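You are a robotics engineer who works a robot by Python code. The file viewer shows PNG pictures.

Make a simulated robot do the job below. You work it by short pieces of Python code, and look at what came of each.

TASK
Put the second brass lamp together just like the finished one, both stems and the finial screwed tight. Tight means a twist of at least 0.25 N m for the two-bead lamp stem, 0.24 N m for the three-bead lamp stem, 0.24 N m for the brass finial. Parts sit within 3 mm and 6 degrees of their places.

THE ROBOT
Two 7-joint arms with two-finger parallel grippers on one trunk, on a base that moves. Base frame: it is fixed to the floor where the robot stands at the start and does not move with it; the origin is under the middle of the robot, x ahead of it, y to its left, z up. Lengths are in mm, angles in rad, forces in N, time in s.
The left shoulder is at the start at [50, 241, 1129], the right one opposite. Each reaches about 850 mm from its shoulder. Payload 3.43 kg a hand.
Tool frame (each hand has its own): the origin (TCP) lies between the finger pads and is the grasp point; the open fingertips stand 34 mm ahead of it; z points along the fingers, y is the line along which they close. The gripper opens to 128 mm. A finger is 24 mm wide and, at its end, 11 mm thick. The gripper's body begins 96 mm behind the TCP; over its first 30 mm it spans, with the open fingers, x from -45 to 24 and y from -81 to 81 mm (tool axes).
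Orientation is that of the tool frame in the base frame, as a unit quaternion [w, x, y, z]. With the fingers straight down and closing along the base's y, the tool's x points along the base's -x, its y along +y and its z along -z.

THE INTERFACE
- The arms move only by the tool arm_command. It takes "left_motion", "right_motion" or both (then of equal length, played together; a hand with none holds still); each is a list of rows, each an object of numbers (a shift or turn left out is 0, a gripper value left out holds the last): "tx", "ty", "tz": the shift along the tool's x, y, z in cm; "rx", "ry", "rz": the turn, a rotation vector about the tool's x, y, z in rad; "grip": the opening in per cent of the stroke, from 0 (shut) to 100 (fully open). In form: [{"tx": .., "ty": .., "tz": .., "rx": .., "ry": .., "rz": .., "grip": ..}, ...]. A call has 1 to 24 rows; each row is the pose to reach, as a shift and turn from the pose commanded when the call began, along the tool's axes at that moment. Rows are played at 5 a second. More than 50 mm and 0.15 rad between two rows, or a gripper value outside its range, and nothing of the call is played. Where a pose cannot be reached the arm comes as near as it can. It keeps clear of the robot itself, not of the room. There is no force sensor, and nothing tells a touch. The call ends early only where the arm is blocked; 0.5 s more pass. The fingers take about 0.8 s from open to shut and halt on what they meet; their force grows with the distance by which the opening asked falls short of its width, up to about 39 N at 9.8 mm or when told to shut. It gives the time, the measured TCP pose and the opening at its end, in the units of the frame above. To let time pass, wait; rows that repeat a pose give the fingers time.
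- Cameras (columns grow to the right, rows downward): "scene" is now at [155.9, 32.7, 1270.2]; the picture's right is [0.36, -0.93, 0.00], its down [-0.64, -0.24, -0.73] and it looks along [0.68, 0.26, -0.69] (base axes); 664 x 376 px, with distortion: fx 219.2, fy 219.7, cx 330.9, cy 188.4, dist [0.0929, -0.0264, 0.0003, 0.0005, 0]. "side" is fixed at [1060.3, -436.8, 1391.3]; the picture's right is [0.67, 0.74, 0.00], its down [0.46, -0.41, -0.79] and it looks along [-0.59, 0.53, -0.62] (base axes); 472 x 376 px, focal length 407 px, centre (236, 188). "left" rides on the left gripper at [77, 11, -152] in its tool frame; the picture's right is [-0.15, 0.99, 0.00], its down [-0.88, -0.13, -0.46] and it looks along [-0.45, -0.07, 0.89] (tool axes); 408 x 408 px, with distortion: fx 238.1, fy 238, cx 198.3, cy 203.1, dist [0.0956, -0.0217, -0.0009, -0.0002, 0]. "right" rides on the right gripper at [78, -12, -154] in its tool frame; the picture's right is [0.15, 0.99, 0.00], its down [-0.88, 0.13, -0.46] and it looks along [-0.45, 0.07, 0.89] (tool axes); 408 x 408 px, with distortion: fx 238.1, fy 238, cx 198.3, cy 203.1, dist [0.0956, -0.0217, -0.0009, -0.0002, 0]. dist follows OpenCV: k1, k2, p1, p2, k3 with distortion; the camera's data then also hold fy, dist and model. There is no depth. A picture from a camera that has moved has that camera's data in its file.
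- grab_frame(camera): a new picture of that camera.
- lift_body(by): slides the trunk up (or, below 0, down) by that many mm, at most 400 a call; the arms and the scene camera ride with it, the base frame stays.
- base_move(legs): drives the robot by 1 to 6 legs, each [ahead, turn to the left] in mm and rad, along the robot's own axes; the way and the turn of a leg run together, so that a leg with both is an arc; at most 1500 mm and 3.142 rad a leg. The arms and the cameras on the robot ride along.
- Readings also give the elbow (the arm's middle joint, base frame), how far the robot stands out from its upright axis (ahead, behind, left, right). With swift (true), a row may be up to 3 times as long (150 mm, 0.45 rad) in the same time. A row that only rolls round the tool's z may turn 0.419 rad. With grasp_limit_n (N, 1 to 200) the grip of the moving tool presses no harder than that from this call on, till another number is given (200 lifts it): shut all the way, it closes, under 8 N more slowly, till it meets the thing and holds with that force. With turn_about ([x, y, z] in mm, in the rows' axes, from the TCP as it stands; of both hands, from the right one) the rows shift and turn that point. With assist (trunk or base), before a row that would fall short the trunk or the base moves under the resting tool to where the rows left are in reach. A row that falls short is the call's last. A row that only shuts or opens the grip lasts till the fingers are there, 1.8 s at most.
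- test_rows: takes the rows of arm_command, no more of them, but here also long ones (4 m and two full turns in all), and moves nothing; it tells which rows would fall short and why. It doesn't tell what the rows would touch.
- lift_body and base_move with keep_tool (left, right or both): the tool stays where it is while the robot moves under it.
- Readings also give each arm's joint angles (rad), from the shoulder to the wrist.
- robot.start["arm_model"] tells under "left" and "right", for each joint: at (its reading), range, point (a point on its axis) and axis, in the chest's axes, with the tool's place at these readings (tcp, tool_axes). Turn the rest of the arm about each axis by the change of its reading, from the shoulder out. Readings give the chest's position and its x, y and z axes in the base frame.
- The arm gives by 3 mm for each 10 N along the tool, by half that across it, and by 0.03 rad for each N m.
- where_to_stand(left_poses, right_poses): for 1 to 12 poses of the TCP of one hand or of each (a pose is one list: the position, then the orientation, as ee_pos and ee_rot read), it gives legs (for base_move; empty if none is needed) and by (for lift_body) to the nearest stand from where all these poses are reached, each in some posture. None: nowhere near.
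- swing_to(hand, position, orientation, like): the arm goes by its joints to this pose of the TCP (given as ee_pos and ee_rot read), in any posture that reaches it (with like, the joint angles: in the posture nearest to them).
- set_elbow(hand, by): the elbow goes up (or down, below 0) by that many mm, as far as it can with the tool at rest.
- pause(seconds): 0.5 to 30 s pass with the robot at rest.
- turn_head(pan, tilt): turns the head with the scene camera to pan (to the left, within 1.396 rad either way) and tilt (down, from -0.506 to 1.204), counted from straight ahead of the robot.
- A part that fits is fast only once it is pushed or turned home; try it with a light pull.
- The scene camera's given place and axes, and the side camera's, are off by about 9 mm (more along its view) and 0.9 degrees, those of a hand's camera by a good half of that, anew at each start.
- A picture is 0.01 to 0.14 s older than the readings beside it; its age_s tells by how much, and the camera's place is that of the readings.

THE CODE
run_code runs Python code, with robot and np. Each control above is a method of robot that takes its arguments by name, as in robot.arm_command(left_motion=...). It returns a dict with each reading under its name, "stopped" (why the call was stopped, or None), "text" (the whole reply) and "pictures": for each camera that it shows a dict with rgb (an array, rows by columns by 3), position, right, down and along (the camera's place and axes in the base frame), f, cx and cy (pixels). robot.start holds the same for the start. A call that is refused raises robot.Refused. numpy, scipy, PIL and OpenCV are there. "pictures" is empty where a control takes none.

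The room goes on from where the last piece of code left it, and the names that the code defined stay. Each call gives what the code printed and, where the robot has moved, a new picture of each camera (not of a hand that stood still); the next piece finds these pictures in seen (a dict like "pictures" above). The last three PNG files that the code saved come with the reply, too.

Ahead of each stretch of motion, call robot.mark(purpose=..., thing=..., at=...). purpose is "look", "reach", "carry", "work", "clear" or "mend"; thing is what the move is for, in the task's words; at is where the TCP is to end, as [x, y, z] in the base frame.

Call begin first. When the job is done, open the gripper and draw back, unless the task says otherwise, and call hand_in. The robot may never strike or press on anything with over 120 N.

Request:
begin()

```text
The code runs in /workdir/runs/start0.
time_s: 0.0
left_ee_pos: [516.0, 242.1, 1058.2]
left_ee_rot: [0.0, -0.001, 1.0, 0.0]
left_opening: 128.2
left_joint angles: [1.855, 0.681, -1.48, 1.389, -1.395, 1.873, -2.395]
left_elbow: [292.3, 420.0, 1202.6]
right_ee_pos: [431.3, -90.7, 1058.9]
right_ee_rot: [0.0, 0.0, 1.0, 0.0]
right_opening: 128.2
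right_joint angles: [1.758, 0.435, -1.279, 1.658, -1.358, 1.918, -1.855]
right_elbow: [335.8, -354.1, 1186.0]
trunk travel left (down, up): [-300.0, 101.0]
robot x, y, heading: [-0.1, -4.9, -0.002]
stands out: [564.0, 280.0, 486.0, 420.0]
chest position: [-0.2, 0.4, 1128.5]
chest axes: [[1.0, 0.0, 0.0], [0.0, 1.0, 0.0], [0.0, 0.0, 1.0]]
head pan, tilt: [0.365, 0.756]
at 0 s; pictures: scene, right, left, side
```

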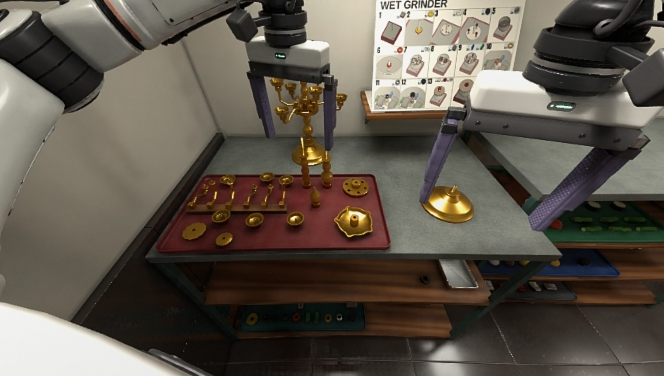

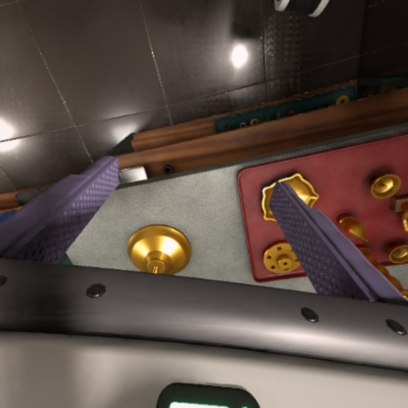

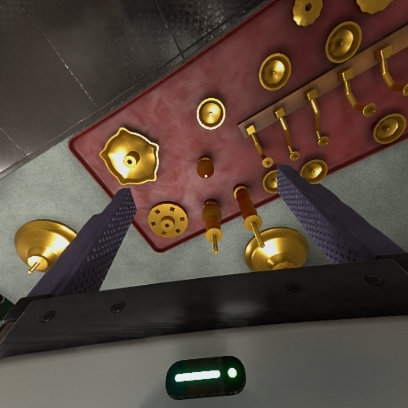

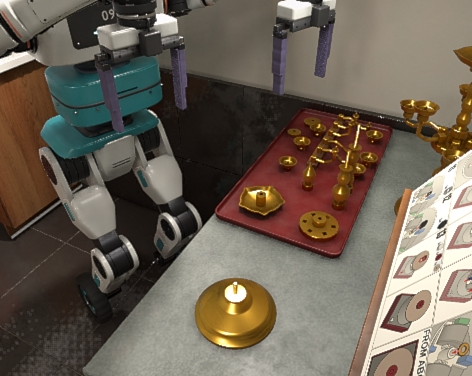

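```python
import numpy as np, cv2, os
from PIL import Image
print(robot.start.keys())
P=robot.start['pictures']
for k,v in P.items():
    print(k,{a:(b if a!='rgb' else b.shape) for a,b in v.items()})
print(robot.start['arm_model'])
def crop(pic,x0,y0,x1,y1,s,name):
    im=pic['rgb'] if isinstance(pic,dict) else pic
    c=cv2.resize(np.ascontiguousarray(im[y0:y1,x0:x1]),None,fx=s,fy=s,interpolation=cv2.INTER_CUBIC)
    Image.fromarray(c).save(name)
crop(P['scene'],150,50,490,270,4,'a.png')
crop(P['side'],180,20,472,376,4,'b.png')
crop(P['left'],0,0,408,300,3,'c.png')
print(os.getcwd(), os.listdir('.'))
```

```text
dict_keys(['stopped', 'text', 'time_s', 'left_ee_pos', 'left_ee_rot', 'left_opening', 'left_joint angles', 'left_elbow', 'right_ee_pos', 'right_ee_rot', 'right_opening', 'right_joint angles', 'right_elbow', 'trunk travel left (down, up)', 'robot x, y, heading', 'stands out', 'chest position', 'chest axes', 'head pan, tilt', 'pictures', 'arm_model'])
scene {'position': array([ 155.9,   32.7, 1270.2]), 'right': array([ 0.356 , -0.9345,  0.    ]), 'down': array([-0.6404, -0.2439, -0.7283]), 'along': array([ 0.6806,  0.2593, -0.6853]), 'f': 219.2, 'cx': 330.9, 'cy': 188.4, 'fy': 219.7, 'dist': array([ 0.0929, -0.0264,  0.0003,  0.0005,  0.    ]), 'model': 'radial', 'age_s': 0.026, 'rgb': (376, 664, 3)}
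right {'position': array([ 353.2, -102.7, 1212.1]), 'right': array([-1.464e-01,  9.892e-01,  4.000e-04]), 'down': array([0.8801, 0.1301, 0.4567]), 'along': array([ 0.4518,  0.0672, -0.8896]), 'f': 238.1, 'cx': 198.3, 'cy': 203.1, 'fy': 238.0, 'dist': array([ 0.0956, -0.0217, -0.0009, -0.0002,  0.    ]), 'model': 'radial', 'age_s': 0.049, 'rgb': (408, 408, 3)}
left {'position': array([ 437.5,  252.3, 1210.1]), 'right': array([1.440e-01, 9.895e-01, 1.000e-04]), 'down': array([ 0.8807, -0.1281,  0.456 ]), 'along': array([ 0.4513, -0.0656, -0.89  ]), 'f': 238.1, 'cx': 198.3, 'cy': 203.1, 'fy': 238.0, 'dist': array([ 0.0956, -0.0217, -0.0009, -0.0002,  0.    ]), 'model': 'radial', 'age_s': 0.039, 'rgb': (408, 408, 3)}
side {'position': array([1060.3, -436.8, 1391.3]), 'right': array([0.6686, 0.7437, 0.    ]), 'down': array([ 0.4581, -0.4118, -0.7877]), 'along': array([-0.5858,  0.5267, -0.616 ]), 'f': 406.6, 'cx': 236.0, 'cy': 188.0, 'age_s': 0.038, 'rgb': (376, 472, 3)}
{'left': {'at': [1.85476, 0.68033, -1.47969, 1.38893, -1.39487, 1.87309, -2.39459], 'range': [[-1.15192, 2.96706], [-0.40143, 2.56563], [-2.56563, 2.56563], [0.03491, 2.51327], [-2.86234, 2.86234], [-2.00713, 2.00713], [-3.00197, 3.00197]], 'point': [[50.0, 176.7, 0.0], [50.0, 241.1, 0.0], [119.4, 299.7, 20.3], [292.8, 420.7, 72.8], [372.8, 373.7, 104.7], [515.8, 241.6, 165.5], [515.8, 241.6, 110.5]], 'axis': [[0.0, -1.0, 0.0], [-0.2802, 0.0, 0.9599], [-0.7462, -0.6291, -0.2178], [0.334, -0.0708, -0.9399], [-0.7014, 0.6475, -0.298], [0.6784, 0.7347, -0.0004], [0.0, 0.0005, 1.0]], 'slides': [False, False, False, False, False, False, False], 'tcp': [515.8, 241.5, -70.5], 'tool_axes': [[-1.0, -0.0014, 0.0], [-0.0014, 1.0, -0.0005], [0.0, -0.0005, -1.0]]}, 'right': {'at': [1.75685, 0.43494, -1.27985, 1.65754, -1.35856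, 1.91812, -1.85598], 'range': [[-1.15192, 2.96706], [-0.40143, 2.56563], [-2.56563, 2.56563], [0.03491, 2.51327], [-2.86234, 2.86234], [-2.00713, 2.00713], [-3.00197, 3.00197]], 'point': [[50.0, -176.8, 0.0], [50.0, -241.2, 0.0], [132.9, -280.3, 15.6], [333.2, -354.4, 59.1], [377.0, -274.7, 95.8], [431.0, -90.7, 165.3], [431.0, -90.7, 110.3]], 'axis': [[0.0, -1.0, 0.0], [0.185, 0.0, -0.9827], [0.8912, -0.4214, 0.1678], [-0.296, -0.2601, 0.9191], [0.2651, 0.9021, 0.3406], [-0.9594, 0.2819, 0.0], [0.0, 0.0003, -1.0]], 'slides': [False, False, False, False, False, False, False], 'tcp': [431.0, -90.6, -70.7], 'tool_axes': [[-1.0, 0.0006, 0.0], [0.0006, 1.0, 0.0003], [0.0, 0.0003, -1.0]]}}
/workdir/runs/start0 ['now.json', '.link', '.new', 'a.png', '.mark', 'c.png', '.shown', 'printed.txt', 'pics', 'b.png']
at 0 s; pictures: a.png, b.png, c.png
```

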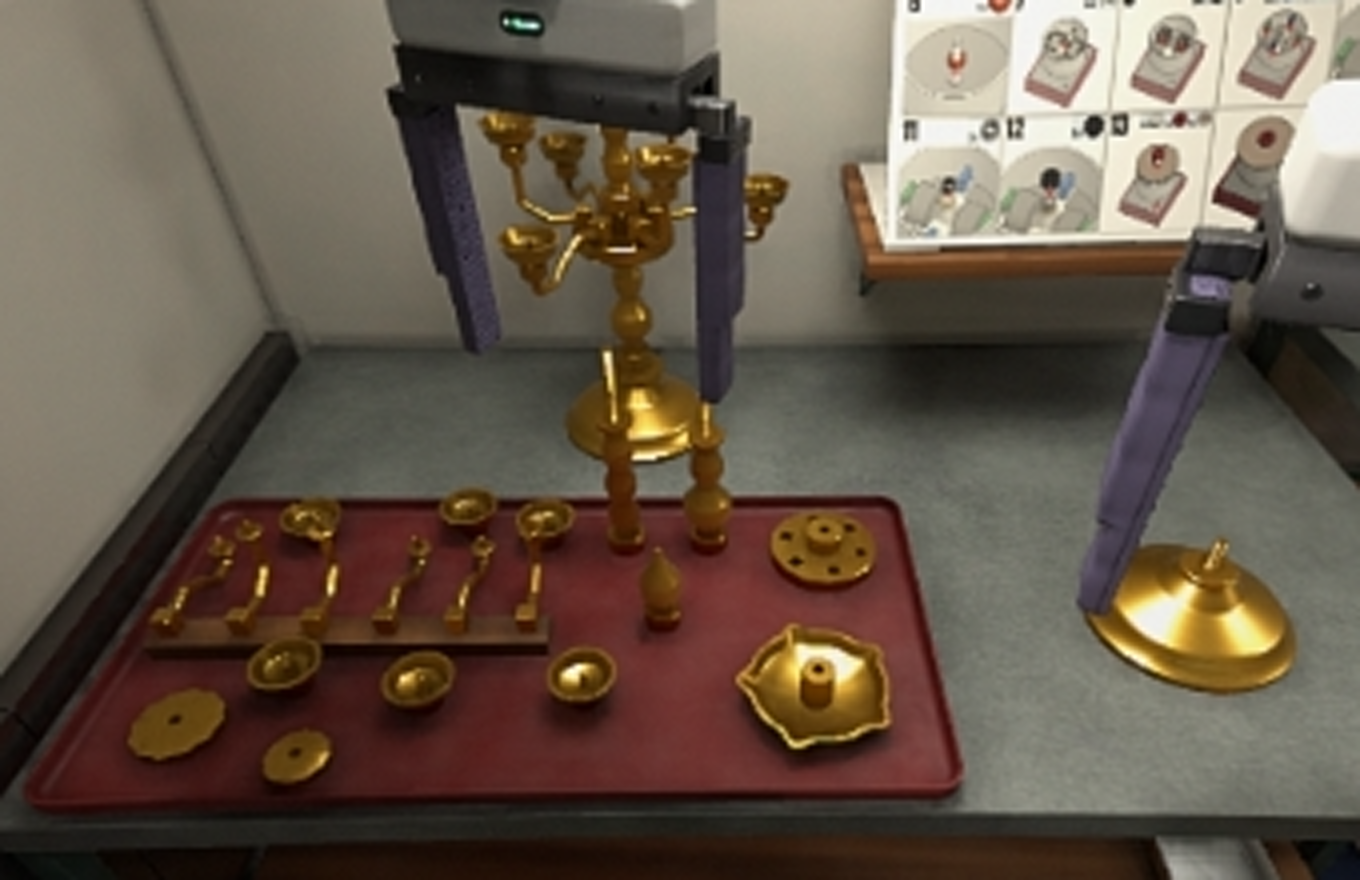

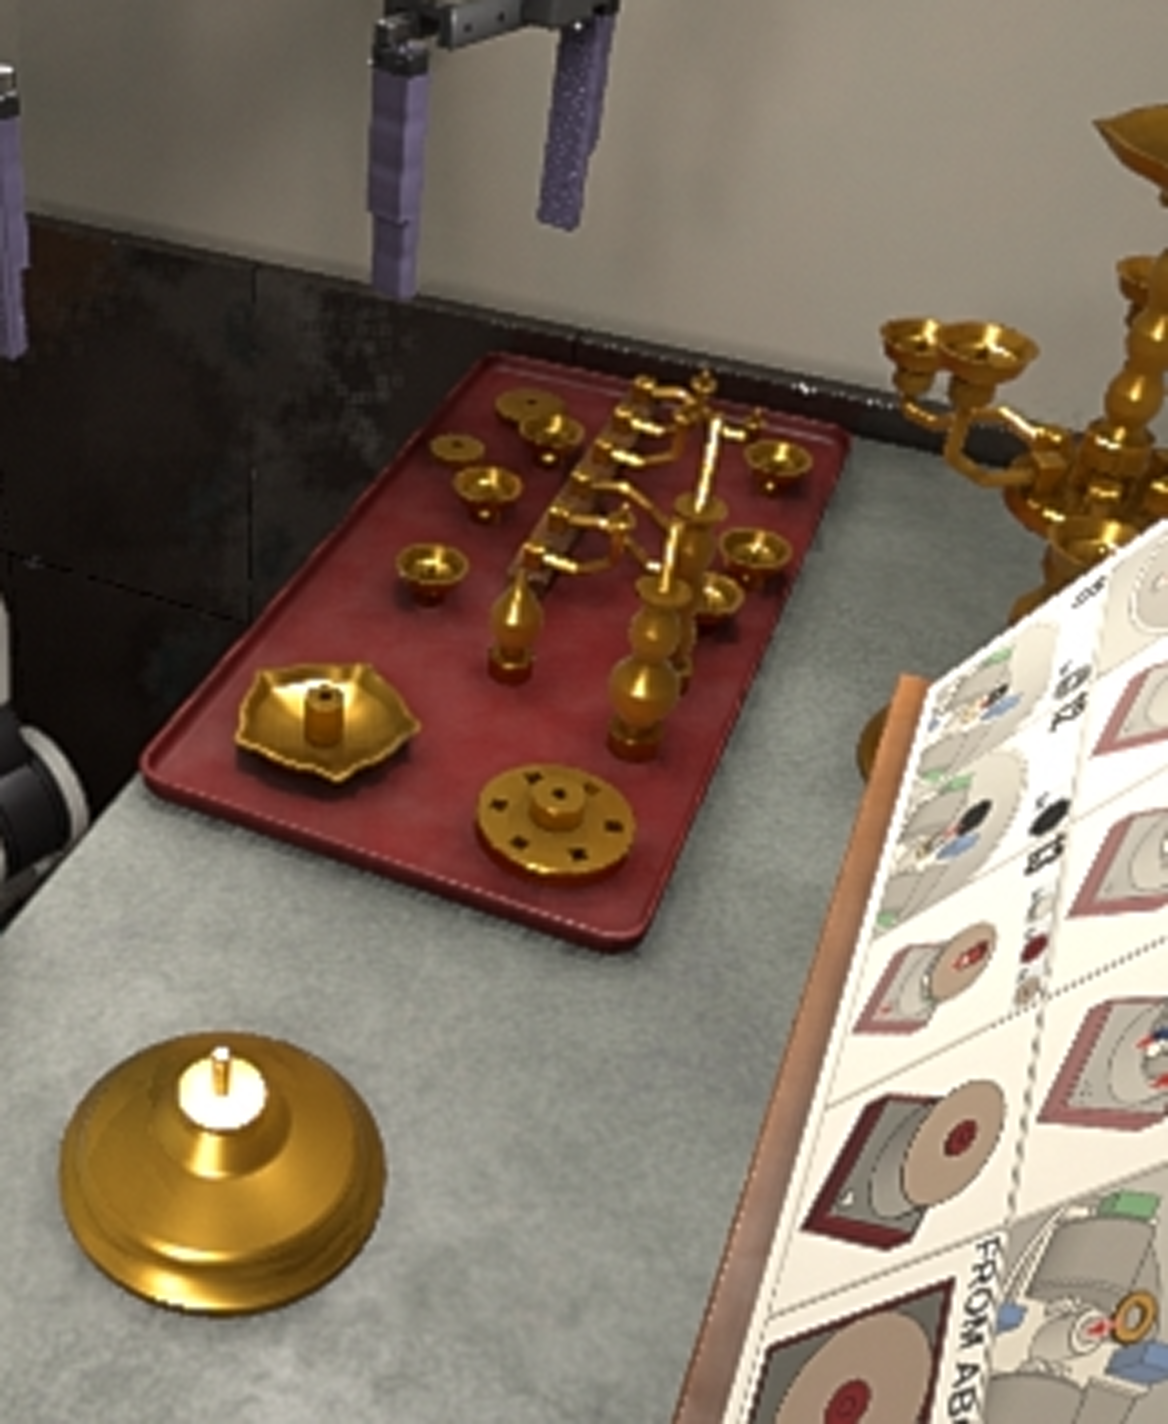

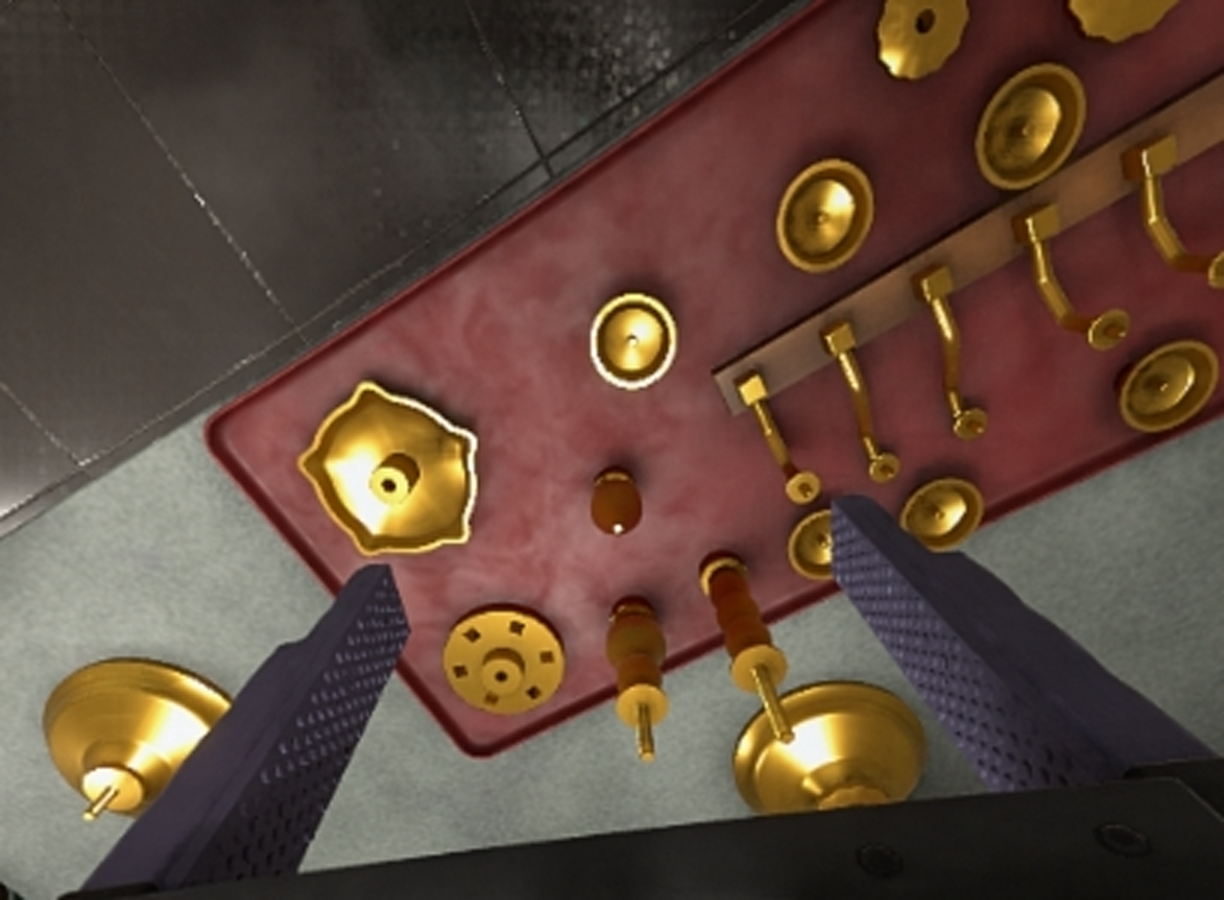

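```python
from scipy.spatial.transform import Rotation as Rot
from scipy.optimize import least_squares
def Kof(p): return np.array([[p['f'],0,p['cx']],[0,p.get('fy',p['f']),p['cy']],[0,0,1.]])
def Dof(p): return np.array(p.get('dist',np.zeros(5)),float)
def Rof(p):
    M=np.array([p['right'],p['down'],p['along']],float).T
    u,s,vt=np.linalg.svd(M); return u@vt
def ray(p,uv):
    n=cv2.undistortPointsIter(np.array(uv,float).reshape(-1,1,2),Kof(p),Dof(p),None,None,(3,50,1e-9)).reshape(-1,2)
    d=np.c_[n,np.ones(len(n))]@Rof(p).T
    d/=np.linalg.norm(d,axis=1)[:,None]
    return d[0] if np.ndim(uv)==1 else d
def proj(p,X):
    X=np.array(X,float); Xc=(X.reshape(-1,3)-p['position'])@Rof(p)
    uv,_=cv2.projectPoints(Xc,np.zeros(3),np.zeros(3),Kof(p),Dof(p)); uv=uv.reshape(-1,2)
    return uv[0] if X.ndim==1 else uv
def onz(p,uv,z):
    d=ray(p,uv); o=np.array(p['position'])
    return o+d*((z-o[2])/d[...,2])[...,None]
def tri(obs):
    A=np.zeros((3,3));b=np.zeros(3)
    for p,uv in obs:
        d=ray(p,uv);M=np.eye(3)-np.outer(d,d);A+=M;b+=M@p['position']
    X=np.linalg.solve(A,b)
    return X,[np.round(proj(p,X)-uv,1) for p,uv in obs]
np.set_printoptions(precision=2,suppress=True,linewidth=150)
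S,D_,L,R_=P['scene'],P['side'],P['left'],P['right']
def sc(x,y): return np.array([150+(x+.5)/4-.5,50+(y+.5)/4-.5])
def sd(x,y): return np.array([180+(x+.5)/4-.5,20+(y+.5)/4-.5])
def lf(x,y): return np.array([(x+.5)/3-.5,(y+.5)/3-.5])
pts={'foot stud top':[(S,sc(1221,542)),(D_,sd(221,1052)),(L,lf(89,814))],
'hub hole':[(S,sc(825,528)),(D_,sd(558,793)),(L,lf(502,677))],
'bowl hole':[(S,sc(818,668)),(D_,sd(325,695)),(L,lf(389,486))],
'finial tip':[(S,sc(657,549)),(D_,sd(521,572)),(L,lf(618,528))],
'stem2 top':[(D_,sd(677,522)),(L,lf(647,755))],
'stem3 top':[(S,sc(607,352)),(D_,sd(717,422)),(L,lf(787,738))],
'disc small':[(S,sc(295,752)),(D_,sd(458,444)),(L,lf(925,20))],
'disc big':[(S,sc(175,719)),(D_,sd(532,402))],
'tray corner nr':[(S,sc(958,785)),(D_,sd(146,770)),(L,lf(208,430))],
'tray corner fr':[(S,sc(892,499)),(D_,sd(635,940)),(L,lf(480,755))],
}
for k,o in pts.items(): print(k,*tri(o))
```

```text
foot stud top [ 728.18 -132.29  832.77] [array([0.6, 0.6]), array([ 3.7, -0.1]), array([-2.4, -0.7])]
hub hole [690.78 147.41 789.58] [array([0.3, 0.5]), array([ 2. , -0.7]), array([-1.2, -0.7])]
bowl hole [546.49 109.87 791.58] [array([0.7, 0.4]), array([ 1.9, -0.3]), array([-1. , -1.4])]
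finial tip [576.39 243.68 834.32] [array([0.8, 0.4]), array([ 1.5, -0.7]), array([-0.5, -1.3])]
stem2 top [671.98 243.19 914.96] [array([ 0.9, -0.4]), array([-1. , -0.9])]
stem3 top [647.38 308.56 943.22] [array([0.5, 0.3]), array([ 1.4, -1.1]), array([-0.9, -1.7])]
disc small [375.59 417.87 768.54] [array([1. , 0.3]), array([ 0.4, -0.3]), array([ 1.1, -1.5])]
disc big [369.45 512.29 767.94] [array([0.4, 0.5]), array([ 0.3, -0.4])]
tray corner nr [506.16   4.12 766.89] [array([0.1, 0.2]), array([1.5, 0.2]), array([-1.8, -1. ])]
tray corner fr [774.37 109.6  766.02] [array([-0.2,  0.7]), array([ 1.7, -0.6]), array([-1.3,  0.1])]
at 0 s; pictures: none, as the robot has not moved
```

```python
crop(P['side'],0,0,236,376,4,'a.png')
crop(P['side'],380,20,472,230,7,'b.png')
crop(P['scene'],255,65,365,175,10,'c.png')
th=np.arctan2(109.6-4.1,774.4-506.2); print('table normal',th)
def UV(X): 
    X=np.array(X,float); c,s=np.cos(th),np.sin(th); return np.array([c*X[0]+s*X[1],-s*X[0]+c*X[1]]+list(X[2:]))
def XY(U):
    c,s=np.cos(th),np.sin(th); return np.array([c*U[0]-s*U[1],s*U[0]+c*U[1]]+list(U[2:]))
for n,uv in [('edge l',(146,257)),('edge m',(390,254)),('edge r',(561,255)),('back l',(225,137)),('back r',(455,137))]:
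    X=onz(S,uv,757); print(n,X,UV(X))
for n,uv in [('edge',(84,372)),('edge',(213,218))]:
    X=onz(D_,uv,757); print(n,X,UV(X))
X=onz(S,sc(638,415),768);print('fin lamp',X,UV(X))
X=onz(L,lf(830,762),768);print('fin lamp',X,UV(X))
```

```text
table normal 0.3747719038885401
edge l [272.99 565.73 757.  ] [461.13 426.53 757.  ]
edge m [490.59  -1.99 757.  ] [ 455.81 -181.44  757.  ]
edge r [ 644.33 -385.62  757.  ] [ 458.45 -594.71  757.  ]
back l [807.91 781.31 757.  ] [1037.84  431.34  757.  ]
back r [1164.69 -163.58  757.  ] [1023.97 -578.58  757.  ]
edge [ 650.42 -396.16  757.  ] [ 460.25 -606.76  757.  ]
edge [505.33  -9.41 757.  ] [ 466.81 -193.74  757.  ]
fin lamp [814.71 377.15 768.  ] [896.22  52.74 768.  ]
fin lamp [817.46 379.   768.  ] [899.46  53.46 768.  ]
at 0 s; pictures: a.png, b.png, c.png
```

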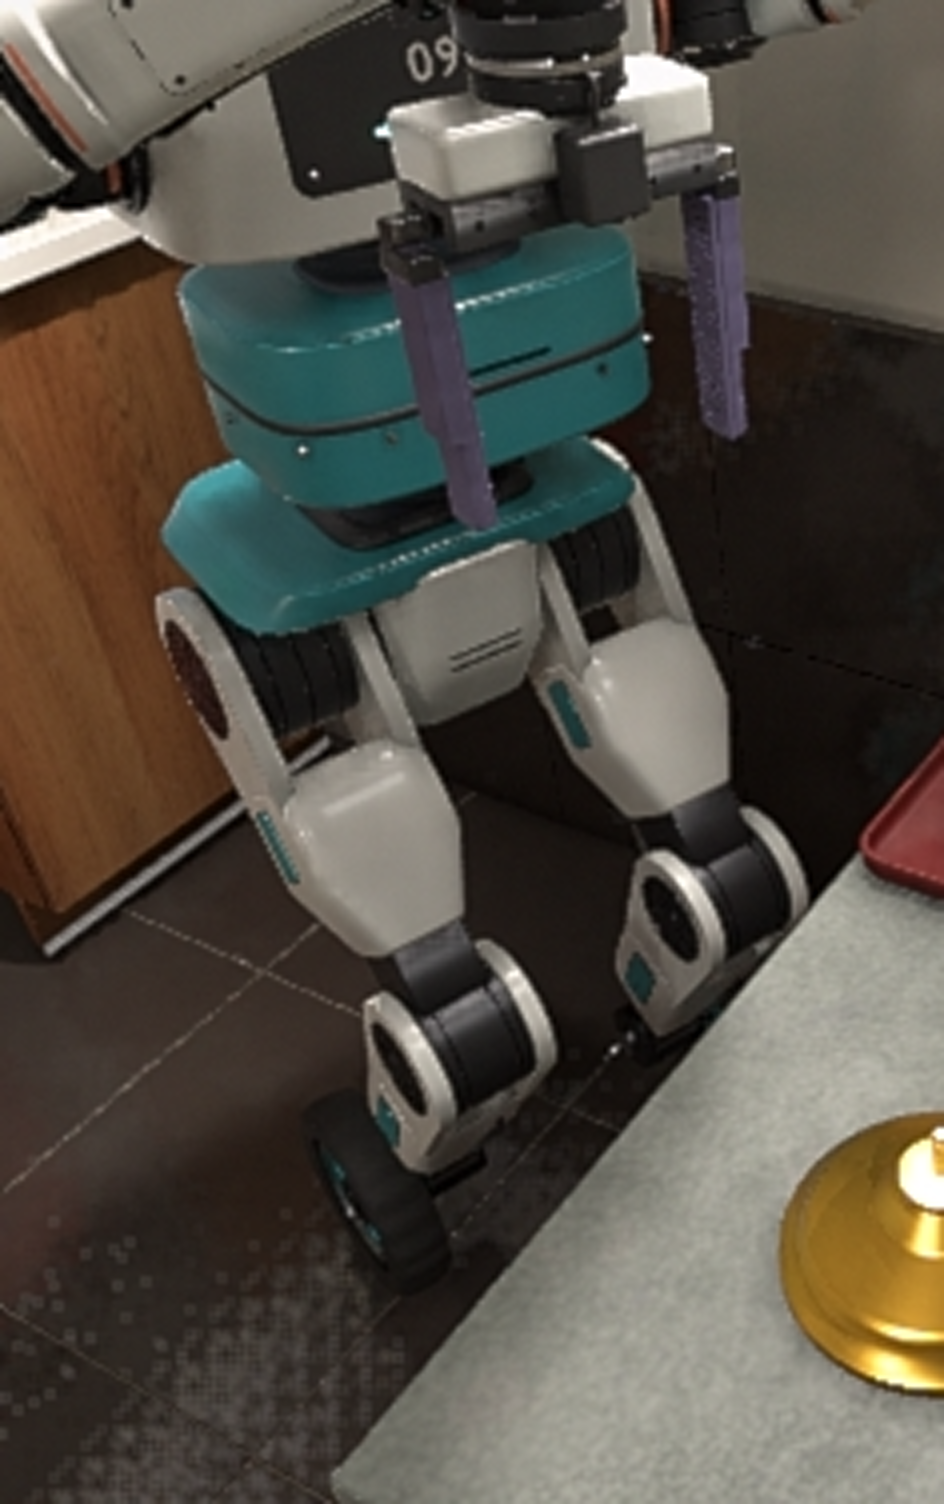

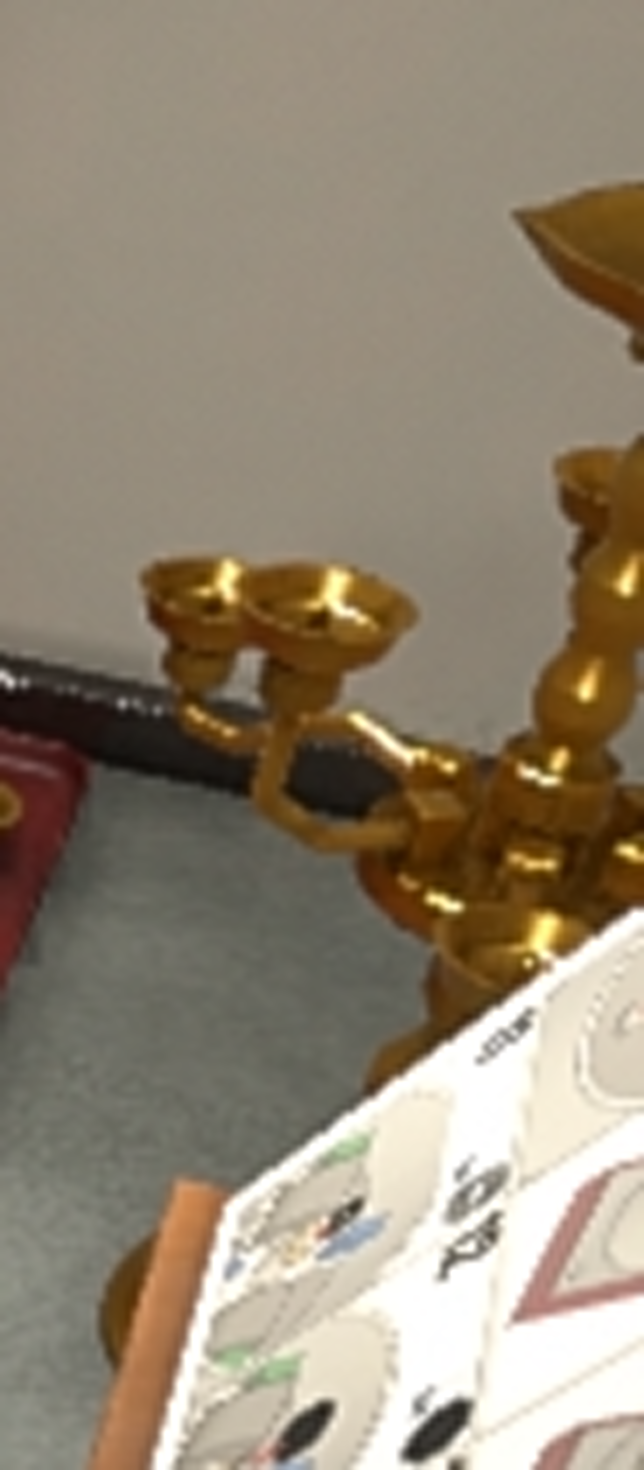

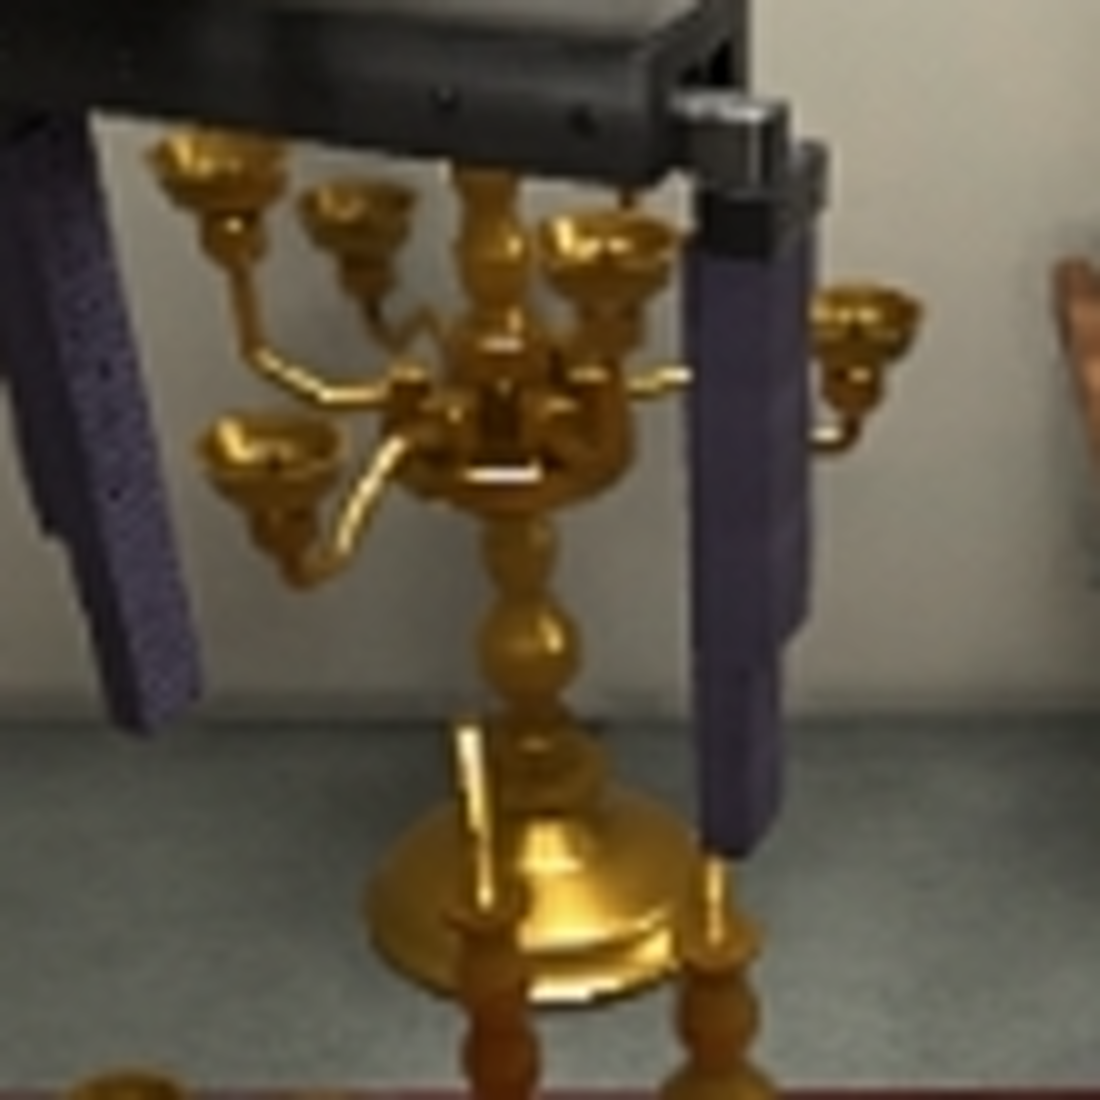

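```python
def ony(p,uv,y):
    d=ray(p,uv); o=np.array(p['position']); return o+d*((y-o[1])/d[1])
for n,uv,ys in [('rknee front',(553/4,1040/4),(-60,-80,-100)),('rknee outer c',(400/4,1055/4),(-140,-160,-180)),('lknee front',(806/4,890/4),(140,160,180)),('lknee inner c',(670/4,910/4),(60,80)),('wheel c',(350/4,1200/4),(-200,-230,-260)),('hip c',(190/4,670/4),(-160,-180,-200)),('belly',(645/4,370/4),(130,160))]:
    print(n,[ony(D_,uv,y) for y in ys])
# shelves
for n,uv in [('shelf1 front',(300,300)),('shelf1 front r',(489,305)),('shelf2 front',(300,337)),('leg r foot',(452,337))]:
    print(n,[UV(onz(S,uv,z)) for z in (0,150,300,450)])
AM=robot.start['arm_model']
def rv(a,t): return Rot.from_rotvec(np.array(a)/np.linalg.norm(a)*t).as_matrix()
def fk(h,q):
    m=AM[h]; R=np.eye(3); t=np.zeros(3); pts=[]
    for i in range(7):
        p=np.array(m['point'][i]); pts.append(R@p+t)
        Ri=rv(m['axis'][i],q[i]-m['at'][i]); t=R@(p-Ri@p)+t; R=R@Ri
    return R@np.array(m['tcp'])+t, R@np.array(m['tool_axes']).T, pts
print(fk('left',robot.start['left_joint angles'])[:2])
print(robot.start['text'])
help(robot)
```

```text
rknee front [array([148.46, -60.  , 356.  ]), array([196.86, -80.  , 410.95]), array([ 245.26, -100.  ,  465.9 ])]
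rknee outer c [array([  -7.76, -140.  ,  266.16]), array([  64.21, -160.  ,  341.98]), array([ 136.18, -180.  ,  417.8 ])]
lknee front [array([247.97, 140.  , 472.41]), array([219.8 , 160.  , 440.55]), array([191.63, 180.  , 408.68])]
lknee inner c [array([161.33,  60.  , 439.26]), array([125.14,  80.  , 400.93])]
wheel c [array([-116.38, -200.  ,   -1.41]), array([  32.69, -230.  ,  175.03]), array([ 181.76, -260.  ,  351.47])]
hip c [array([-194.58, -160.  ,  604.24]), array([-103.91, -180.  ,  661.11]), array([ -13.24, -200.  ,  717.98])]
belly [array([109.62, 130.  , 889.37]), array([ 59.3, 160. , 862.8])]
shelf1 front [array([629.69, 135.66,   0.  ]), array([573.88, 116.5 , 150.  ]), array([518.06,  97.33, 300.  ]), array([462.25,  78.16, 450.  ])]
shelf1 front r [array([ 611.19, -857.38,    0.  ]), array([ 557.56, -759.28,  150.  ]), array([ 503.93, -661.17,  300.  ]), array([ 450.3 , -563.07,  450.  ])]
shelf2 front [array([466.34, 119.18,   0.  ]), array([429.82, 101.96, 150.  ]), array([393.29,  84.74, 300.  ]), array([356.77,  67.52, 450.  ])]
leg r foot [array([ 467.97, -607.87,    0.  ]), array([ 431.25, -539.23,  150.  ]), array([ 394.54, -470.59,  300.  ]), array([ 357.82, -401.95,  450.  ])]
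(array([515.83, 241.83, -70.48]), array([[-1., -0.,  0.],
       [-0.,  1., -0.],
       [-0., -0., -1.]]))
time_s: 0.0
left_ee_pos: [516.0, 242.1, 1058.2]
left_ee_rot: [0.0, -0.001, 1.0, 0.0]
left_opening: 128.2
left_joint angles: [1.855, 0.681, -1.48, 1.389, -1.395, 1.873, -2.395]
left_elbow: [292.3, 420.0, 1202.6]
right_ee_pos: [431.3, -90.7, 1058.9]
right_ee_rot: [0.0, 0.0, 1.0, 0.0]
right_opening: 128.2
right_joint angles: [1.758, 0.435, -1.279, 1.658, -1.358, 1.918, -1.855]
right_elbow: [335.8, -354.1, 1186.0]
trunk travel left (down, up): [-300.0, 101.0]
robot x, y, heading: [-0.1, -4.9, -0.002]
stands out: [564.0, 280.0, 486.0, 420.0]
chest position: [-0.2, 0.4, 1128.5]
chest axes: [[1.0, 0.0, 0.0], [0.0, 1.0, 0.0], [0.0, 0.0, 1.0]]
head pan, tilt: [0.365, 0.756]
Help on Robot in module __main__ object:

class Robot(builtins.object)
 |  Methods defined here:
 |
 |  __getattr__(self, name)
 |
 |  __init__(self)
 |      Initialize self.  See help(type(self)) for accurate signature.
 |
 |  ----------------------------------------------------------------------
 |  Data descriptors defined here:
 |
 |  __dict__
 |      dictionary for instance variables
 |
 |  __weakref__
 |      list of weak references to the object
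 |
 |  ----------------------------------------------------------------------
 |  Data and other attributes defined here:
 |
 |  Refused = <class '__main__.Refused'>
at 0 s; pictures: none, as the robot has not moved
```

```python
pts={'shelf corner':[(S,sc(862,255)),(D_,sd(903,678))],
'cupA':[(S,sc(582,675)),(D_,sd(432,565)),(L,lf(633,340))],
'cupB':[(S,sc(418,679)),(D_,sd(488,486)),(L,lf(825,214))],
'cupC':[(S,sc(284,663)),(D_,sd(552,432)),(L,lf(1031,126))],
'cupD':[(S,sc(545,519)),(L,lf(822,545))],
'cupE':[(S,sc(468,507)),(D_,sd(756,549)),(L,lf(942,513))],
'cupF':[(S,sc(310,517)),(D_,sd(778,459)),(L,lf(1169,386))],
'blk1':[(S,sc(528,610)),(D_,sd(533,549)),(L,lf(751,387))],
'blk2':[(S,sc(456,613)),(D_,sd(560,513)),(L,lf(839,337))],
'blk3':[(S,sc(385,614)),(D_,sd(584,476)),(L,lf(934,281))],
'blk4':[(S,sc(314,615)),(L,lf(1041,220))],
'blk5':[(S,sc(241,615)),(L,lf(1155,155))],
'end1':[(S,sc(540,522)),(D_,sd(622,520)),(L,lf(802,486))],
'end2':[(S,sc(483,546)),(L,lf(884,466))],
'end3':[(S,sc(420,546)),(L,lf(968,422))],
'end4':[(S,sc(322,526)),(L,lf(1108,328))],
'fin hi cup':[(S,np.array([255+61.,65+23.5])),(D_,np.array([380+328/7,20+600/7]))],
'fin lo cup':[(S,np.array([255+27.,65+44.])),(D_,np.array([380+200/7,20+580/7]))],
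}
for k,o in pts.items():
    X,e=tri(o); print(k,X,UV(X),e)
print('blk6',UV(onz(S,sc(168,617),795)))
```

```text
shelf corner [840.3  171.15 948.85] [ 844.63 -148.33  948.85] [array([0.9, 1.7]), array([ 2.5, -2.6])]
cupA [487.99 265.27 783.83] [551.22  68.22 783.83] [array([0.6, 0.2]), array([ 0.9, -0.3]), array([-0.3, -1.1])]
cupB [445.4  369.69 783.13] [549.81 180.99 783.13] [array([0.8, 0.4]), array([ 0.5, -0.4]), array([ 0.5, -0.9])]
cupC [425.9  465.13 782.49] [566.6  276.94 782.49] [array([0.9, 0.4]), array([ 0.4, -0.4]), array([ 0.9, -1.1])]
cupD [625.36 370.67 786.62] [717.64 116.02 786.62] [array([ 0.7, -0.2]), array([ 1. , -0.9])]
cupE [618.28 442.67 781.87] [737.4  185.62 781.87] [array([0.4, 0.2]), array([ 0.2, -0.2]), array([ 0.5, -0.3])]
cupF [561.33 556.65 781.58] [726.13 312.53 781.58] [array([0.6, 0.1]), array([ 0.2, -0.1]), array([ 0.9, -0.8])]
blk1 [523.1  327.69 788.4 ] [606.75 113.46 788.4 ] [array([0.7, 1. ]), array([ 1.3, -1. ]), array([-0.4, -0.2])]
blk2 [504.68 377.37 786.22] [607.79 166.44 786.22] [array([0.8, 0.7]), array([ 0.8, -0.7]), array([ 0.4, -0.5])]
blk3 [485.73 425.41 787.09] [607.74 218.08 787.09] [array([0.8, 0.5]), array([ 0.2, -0.4]), array([ 0.9, -0.4])]
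blk4 [466.59 472.6  789.43] [607.2  269.   789.43] [array([0.4, 0. ]), array([ 0.8, -0.5])]
blk5 [448.36 519.97 789.79] [607.58 319.75 789.79] [array([0.6, 0.1]), array([ 1.3, -0.8])]
end1 [574.35 344.34 827.95] [660.54 110.19 827.95] [array([-0.5,  1.1]), array([ 0.7, -0.8]), array([-1.4,  1.6])]
end2 [583.85 407.8  778.69] [692.61 165.77 778.69] [array([ 0.3, -0. ]), array([ 0.4, -0.3])]
end3 [564.3  453.25 780.5 ] [691.05 215.22 780.5 ] [array([ 0.4, -0. ]), array([ 0.7, -0.5])]
end4 [514.84 488.54 831.35] [657.94 266.17 831.35] [array([0.5, 0.1]), array([ 1.2, -0.7])]
fin hi cup [ 774.5   315.15 1033.8 ] [ 836.11    9.76 1033.8 ] [array([0.1, 0.1]), array([ 0.1, -0.2])]
fin lo cup [703.71 396.13 988.06] [799.88 111.04 988.06] [array([0.2, 0.4]), array([ 0.3, -0.5])]
blk6 [602.03 367.1  795.  ]
at 0 s; pictures: none, as the robot has not moved
```

```python
def Rz(a): return rv([0,0,1],a)
R0=np.diag([-1.,1,-1])
def ori(yaw,pitch=0.):
    # yaw: base heading that tool -x points to; pitch: fingers tilt toward that heading
    return Rz(yaw)@rv([0,1,0],-pitch)@R0
def q_of(R):
    x,y,z,w=Rot.from_matrix(R).as_quat(); return [w,x,y,z]
def R_of(q): return Rot.from_quat([q[1],q[2],q[3],q[0]]).as_matrix()
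def ik(h,p,R,q0,marg=0.05,wq=0.5):
    rg=np.array(AM[h]['range']); lo,hi=rg[:,0]+marg,rg[:,1]-marg
    q0=np.clip(q0,lo+1e-4,hi-1e-4)
    def f(q):
        pp,RR,_=fk(h,q); return np.r_[pp-p,200*Rot.from_matrix(RR@R.T).as_rotvec(),wq*(q-q0)]
    s=least_squares(f,q0,bounds=(lo,hi),max_nfev=60)
    return s.x,np.linalg.norm(s.fun[:6])
def tochest(st,p,R):
    x,y,hd,z=st; M=Rz(hd).T; return M@(np.array(p)-[x,y,z]),M@R
qL=np.array(robot.start['left_joint angles']); qR=np.array(robot.start['right_joint angles'])
foot=np.array([728,-132.])
def chk(st):
    out=[]
    T={'top':[*foot,1130],'topabove':[*foot,1200],'low':[*foot,850],'cupF':[561,557,795],'blk6':[426,562,810],'disc':[369,512,795],'stem2':[672,243,900]}
    for a in range(6): T['c%d'%a]=[foot[0]+100*np.cos(a*np.pi/3),foot[1]+100*np.sin(a*np.pi/3),1040]
    for k,p in T.items():
        pc,Rc=tochest(st,p,ori(0))
        q,e=ik('left',pc,Rc,qL)
        print(k,np.round(q,2),round(e,1))
for st in [(244,-179,0,1129),(250,-170,-0.1,1129)]:
    print(st,UV(st[:2])); chk(st)
```

```text
(244, -179, 0, 1129) [ 161.54 -255.89]
top [ 1.99  0.19 -1.43  1.17 -1.26  1.93 -2.08] 0.0
topabove [ 2.21  0.09 -1.63  0.91 -1.05  1.96 -2.24] 0.0
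low [ 1.5   0.31 -1.62  1.48 -1.63  1.5  -1.96] 0.0
cupF [-0.27  1.88 -0.54  1.5  -1.57  0.72 -2.95] 82.5
blk6 [-0.14  2.14 -1.15  1.76 -1.57  0.23 -2.95] 82.4
disc [-0.49  2.18 -1.21  1.54 -2.81 -0.6  -1.64] 0.0
stem2 [ 1.64  1.31 -1.63  1.76 -1.55  1.57 -2.69] 0.0
c0 [ 1.82  0.01 -1.52  0.7  -1.44  1.79 -2.43] 0.0
c1 [ 1.82  0.41 -1.49  1.26 -1.4   1.81 -2.26] 0.0
c2 [ 1.85  0.59 -1.46  1.74 -1.29  1.79 -1.95] 0.0
c3 [ 1.89  0.38 -1.46  1.79 -1.23  1.72 -1.69] 0.0
c4 [ 1.86  0.07 -1.47  1.37 -1.31  1.74 -1.8 ] 0.0
c5 [ 1.84 -0.12 -1.5   0.79 -1.41  1.78 -2.21] 0.0
(250, -170, -0.1, 1129) [ 170.42 -249.72]
top [ 2.    0.33 -1.43  1.31 -1.23  1.93 -1.97] 0.0
topabove [ 2.22  0.24 -1.61  1.08 -1.04  1.96 -2.11] 0.0
low [ 1.5   0.44 -1.61  1.61 -1.64  1.5  -1.86] 0.0
cupF [ 0.14  1.92 -1.03  1.57 -1.57  0.66 -2.95] 80.4
blk6 [-0.1   2.17 -1.4   1.79 -1.57  0.05 -2.95] 80.4
disc [-0.26  2.13 -1.49  1.57 -2.78 -0.58 -1.73] 0.0
stem2 [ 1.67  1.49 -1.65  1.88 -1.56  1.58 -2.65] 0.0
c0 [ 1.82  0.2  -1.51  0.95 -1.43  1.8  -2.27] 0.0
c1 [ 1.83  0.56 -1.49  1.41 -1.39  1.82 -2.16] 0.0
c2 [ 1.87  0.71 -1.47  1.85 -1.26  1.79 -1.86] 0.0
c3 [ 1.91  0.48 -1.47  1.88 -1.2   1.72 -1.59] 0.0
c4 [ 1.87  0.18 -1.48  1.48 -1.29  1.74 -1.7 ] 0.0
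c5 [ 1.83  0.05 -1.5   0.99 -1.4   1.78 -2.07] 0.0
at 0 s; pictures: none, as the robot has not moved
```

```python
import pickle, copy
LOG=[]   # (tag, readings, pictures)
state={}
def upd(r):
    for k,v in r.items():
        if k not in ('pictures','text','arm_model'): state[k]=v
    return r
upd(robot.start)
def keep(tag,r):
    LOG.append((tag,{k:v for k,v in r.items() if k not in ('pictures','text','arm_model')},r.get('pictures',{})))
    return len(LOG)-1
keep('start',robot.start)
robot.mark(purpose='reach',thing='lamp parts on the tray',at=[768,40,1058])
r=upd(robot.base_move(legs=[[0,-0.614],[294,0],[0,0.566]]))
keep('base1',r)
print(r['text'])
```

```text
time_s: 5.5
left_ee_pos: [757.2, 64.6, 1057.0]
left_ee_rot: [0.0, 0.016, 1.0, 0.0]
left_opening: 128.2
left_joint angles: [1.854, 0.681, -1.478, 1.388, -1.396, 1.873, -2.395]
left_elbow: [542.4, 251.5, 1199.8]
right_ee_pos: [660.7, -263.9, 1057.7]
right_ee_rot: [0.0, 0.018, 1.0, 0.0]
right_opening: 128.2
right_joint angles: [1.756, 0.435, -1.279, 1.658, -1.36, 1.918, -1.855]
right_elbow: [552.6, -525.2, 1188.9]
trunk travel left (down, up): [-300.0, 101.0]
robot x, y, heading: [235.4, -156.8, -0.035]
stands out: [564.0, 280.0, 486.0, 420.0]
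chest position: [233.4, -159.9, 1129.1]
chest axes: [[0.9994, -0.0348, 0.0], [0.0348, 0.9994, -0.0001], [0.0, 0.0001, 1.0]]
head pan, tilt: [0.365, 0.756]
at 5 s; pictures: scene, right, left, side
```

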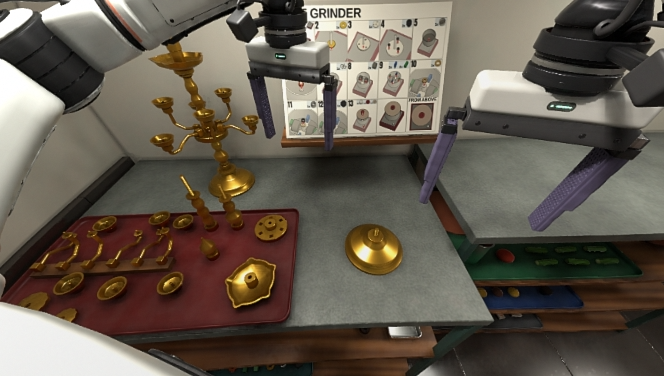

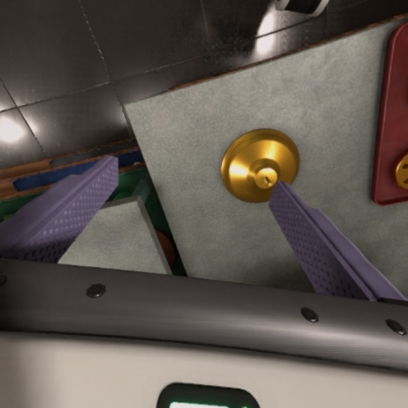

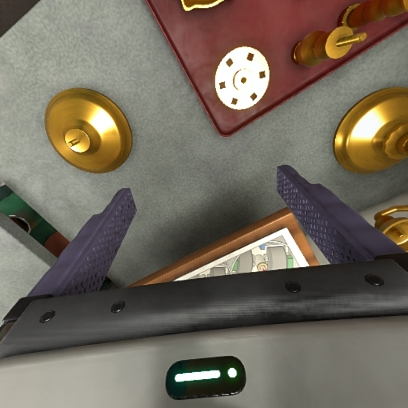

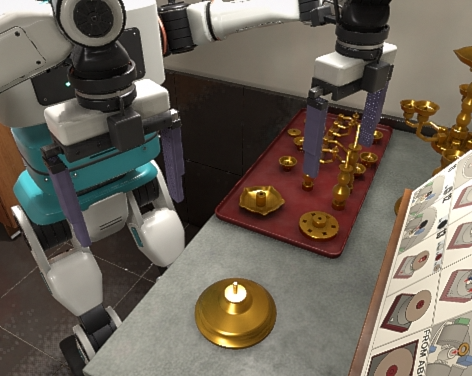

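```python
keep('base1pics',{**state,'pictures':dict(seen)})
crop(seen['scene'],130,25,280,205,7,'a.png')
crop(seen['left'],280,0,408,260,5,'b.png')
crop(seen['left'],30,30,290,190,5,'c.png')
```

```text
at 5 s; pictures: a.png, b.png, c.png
```

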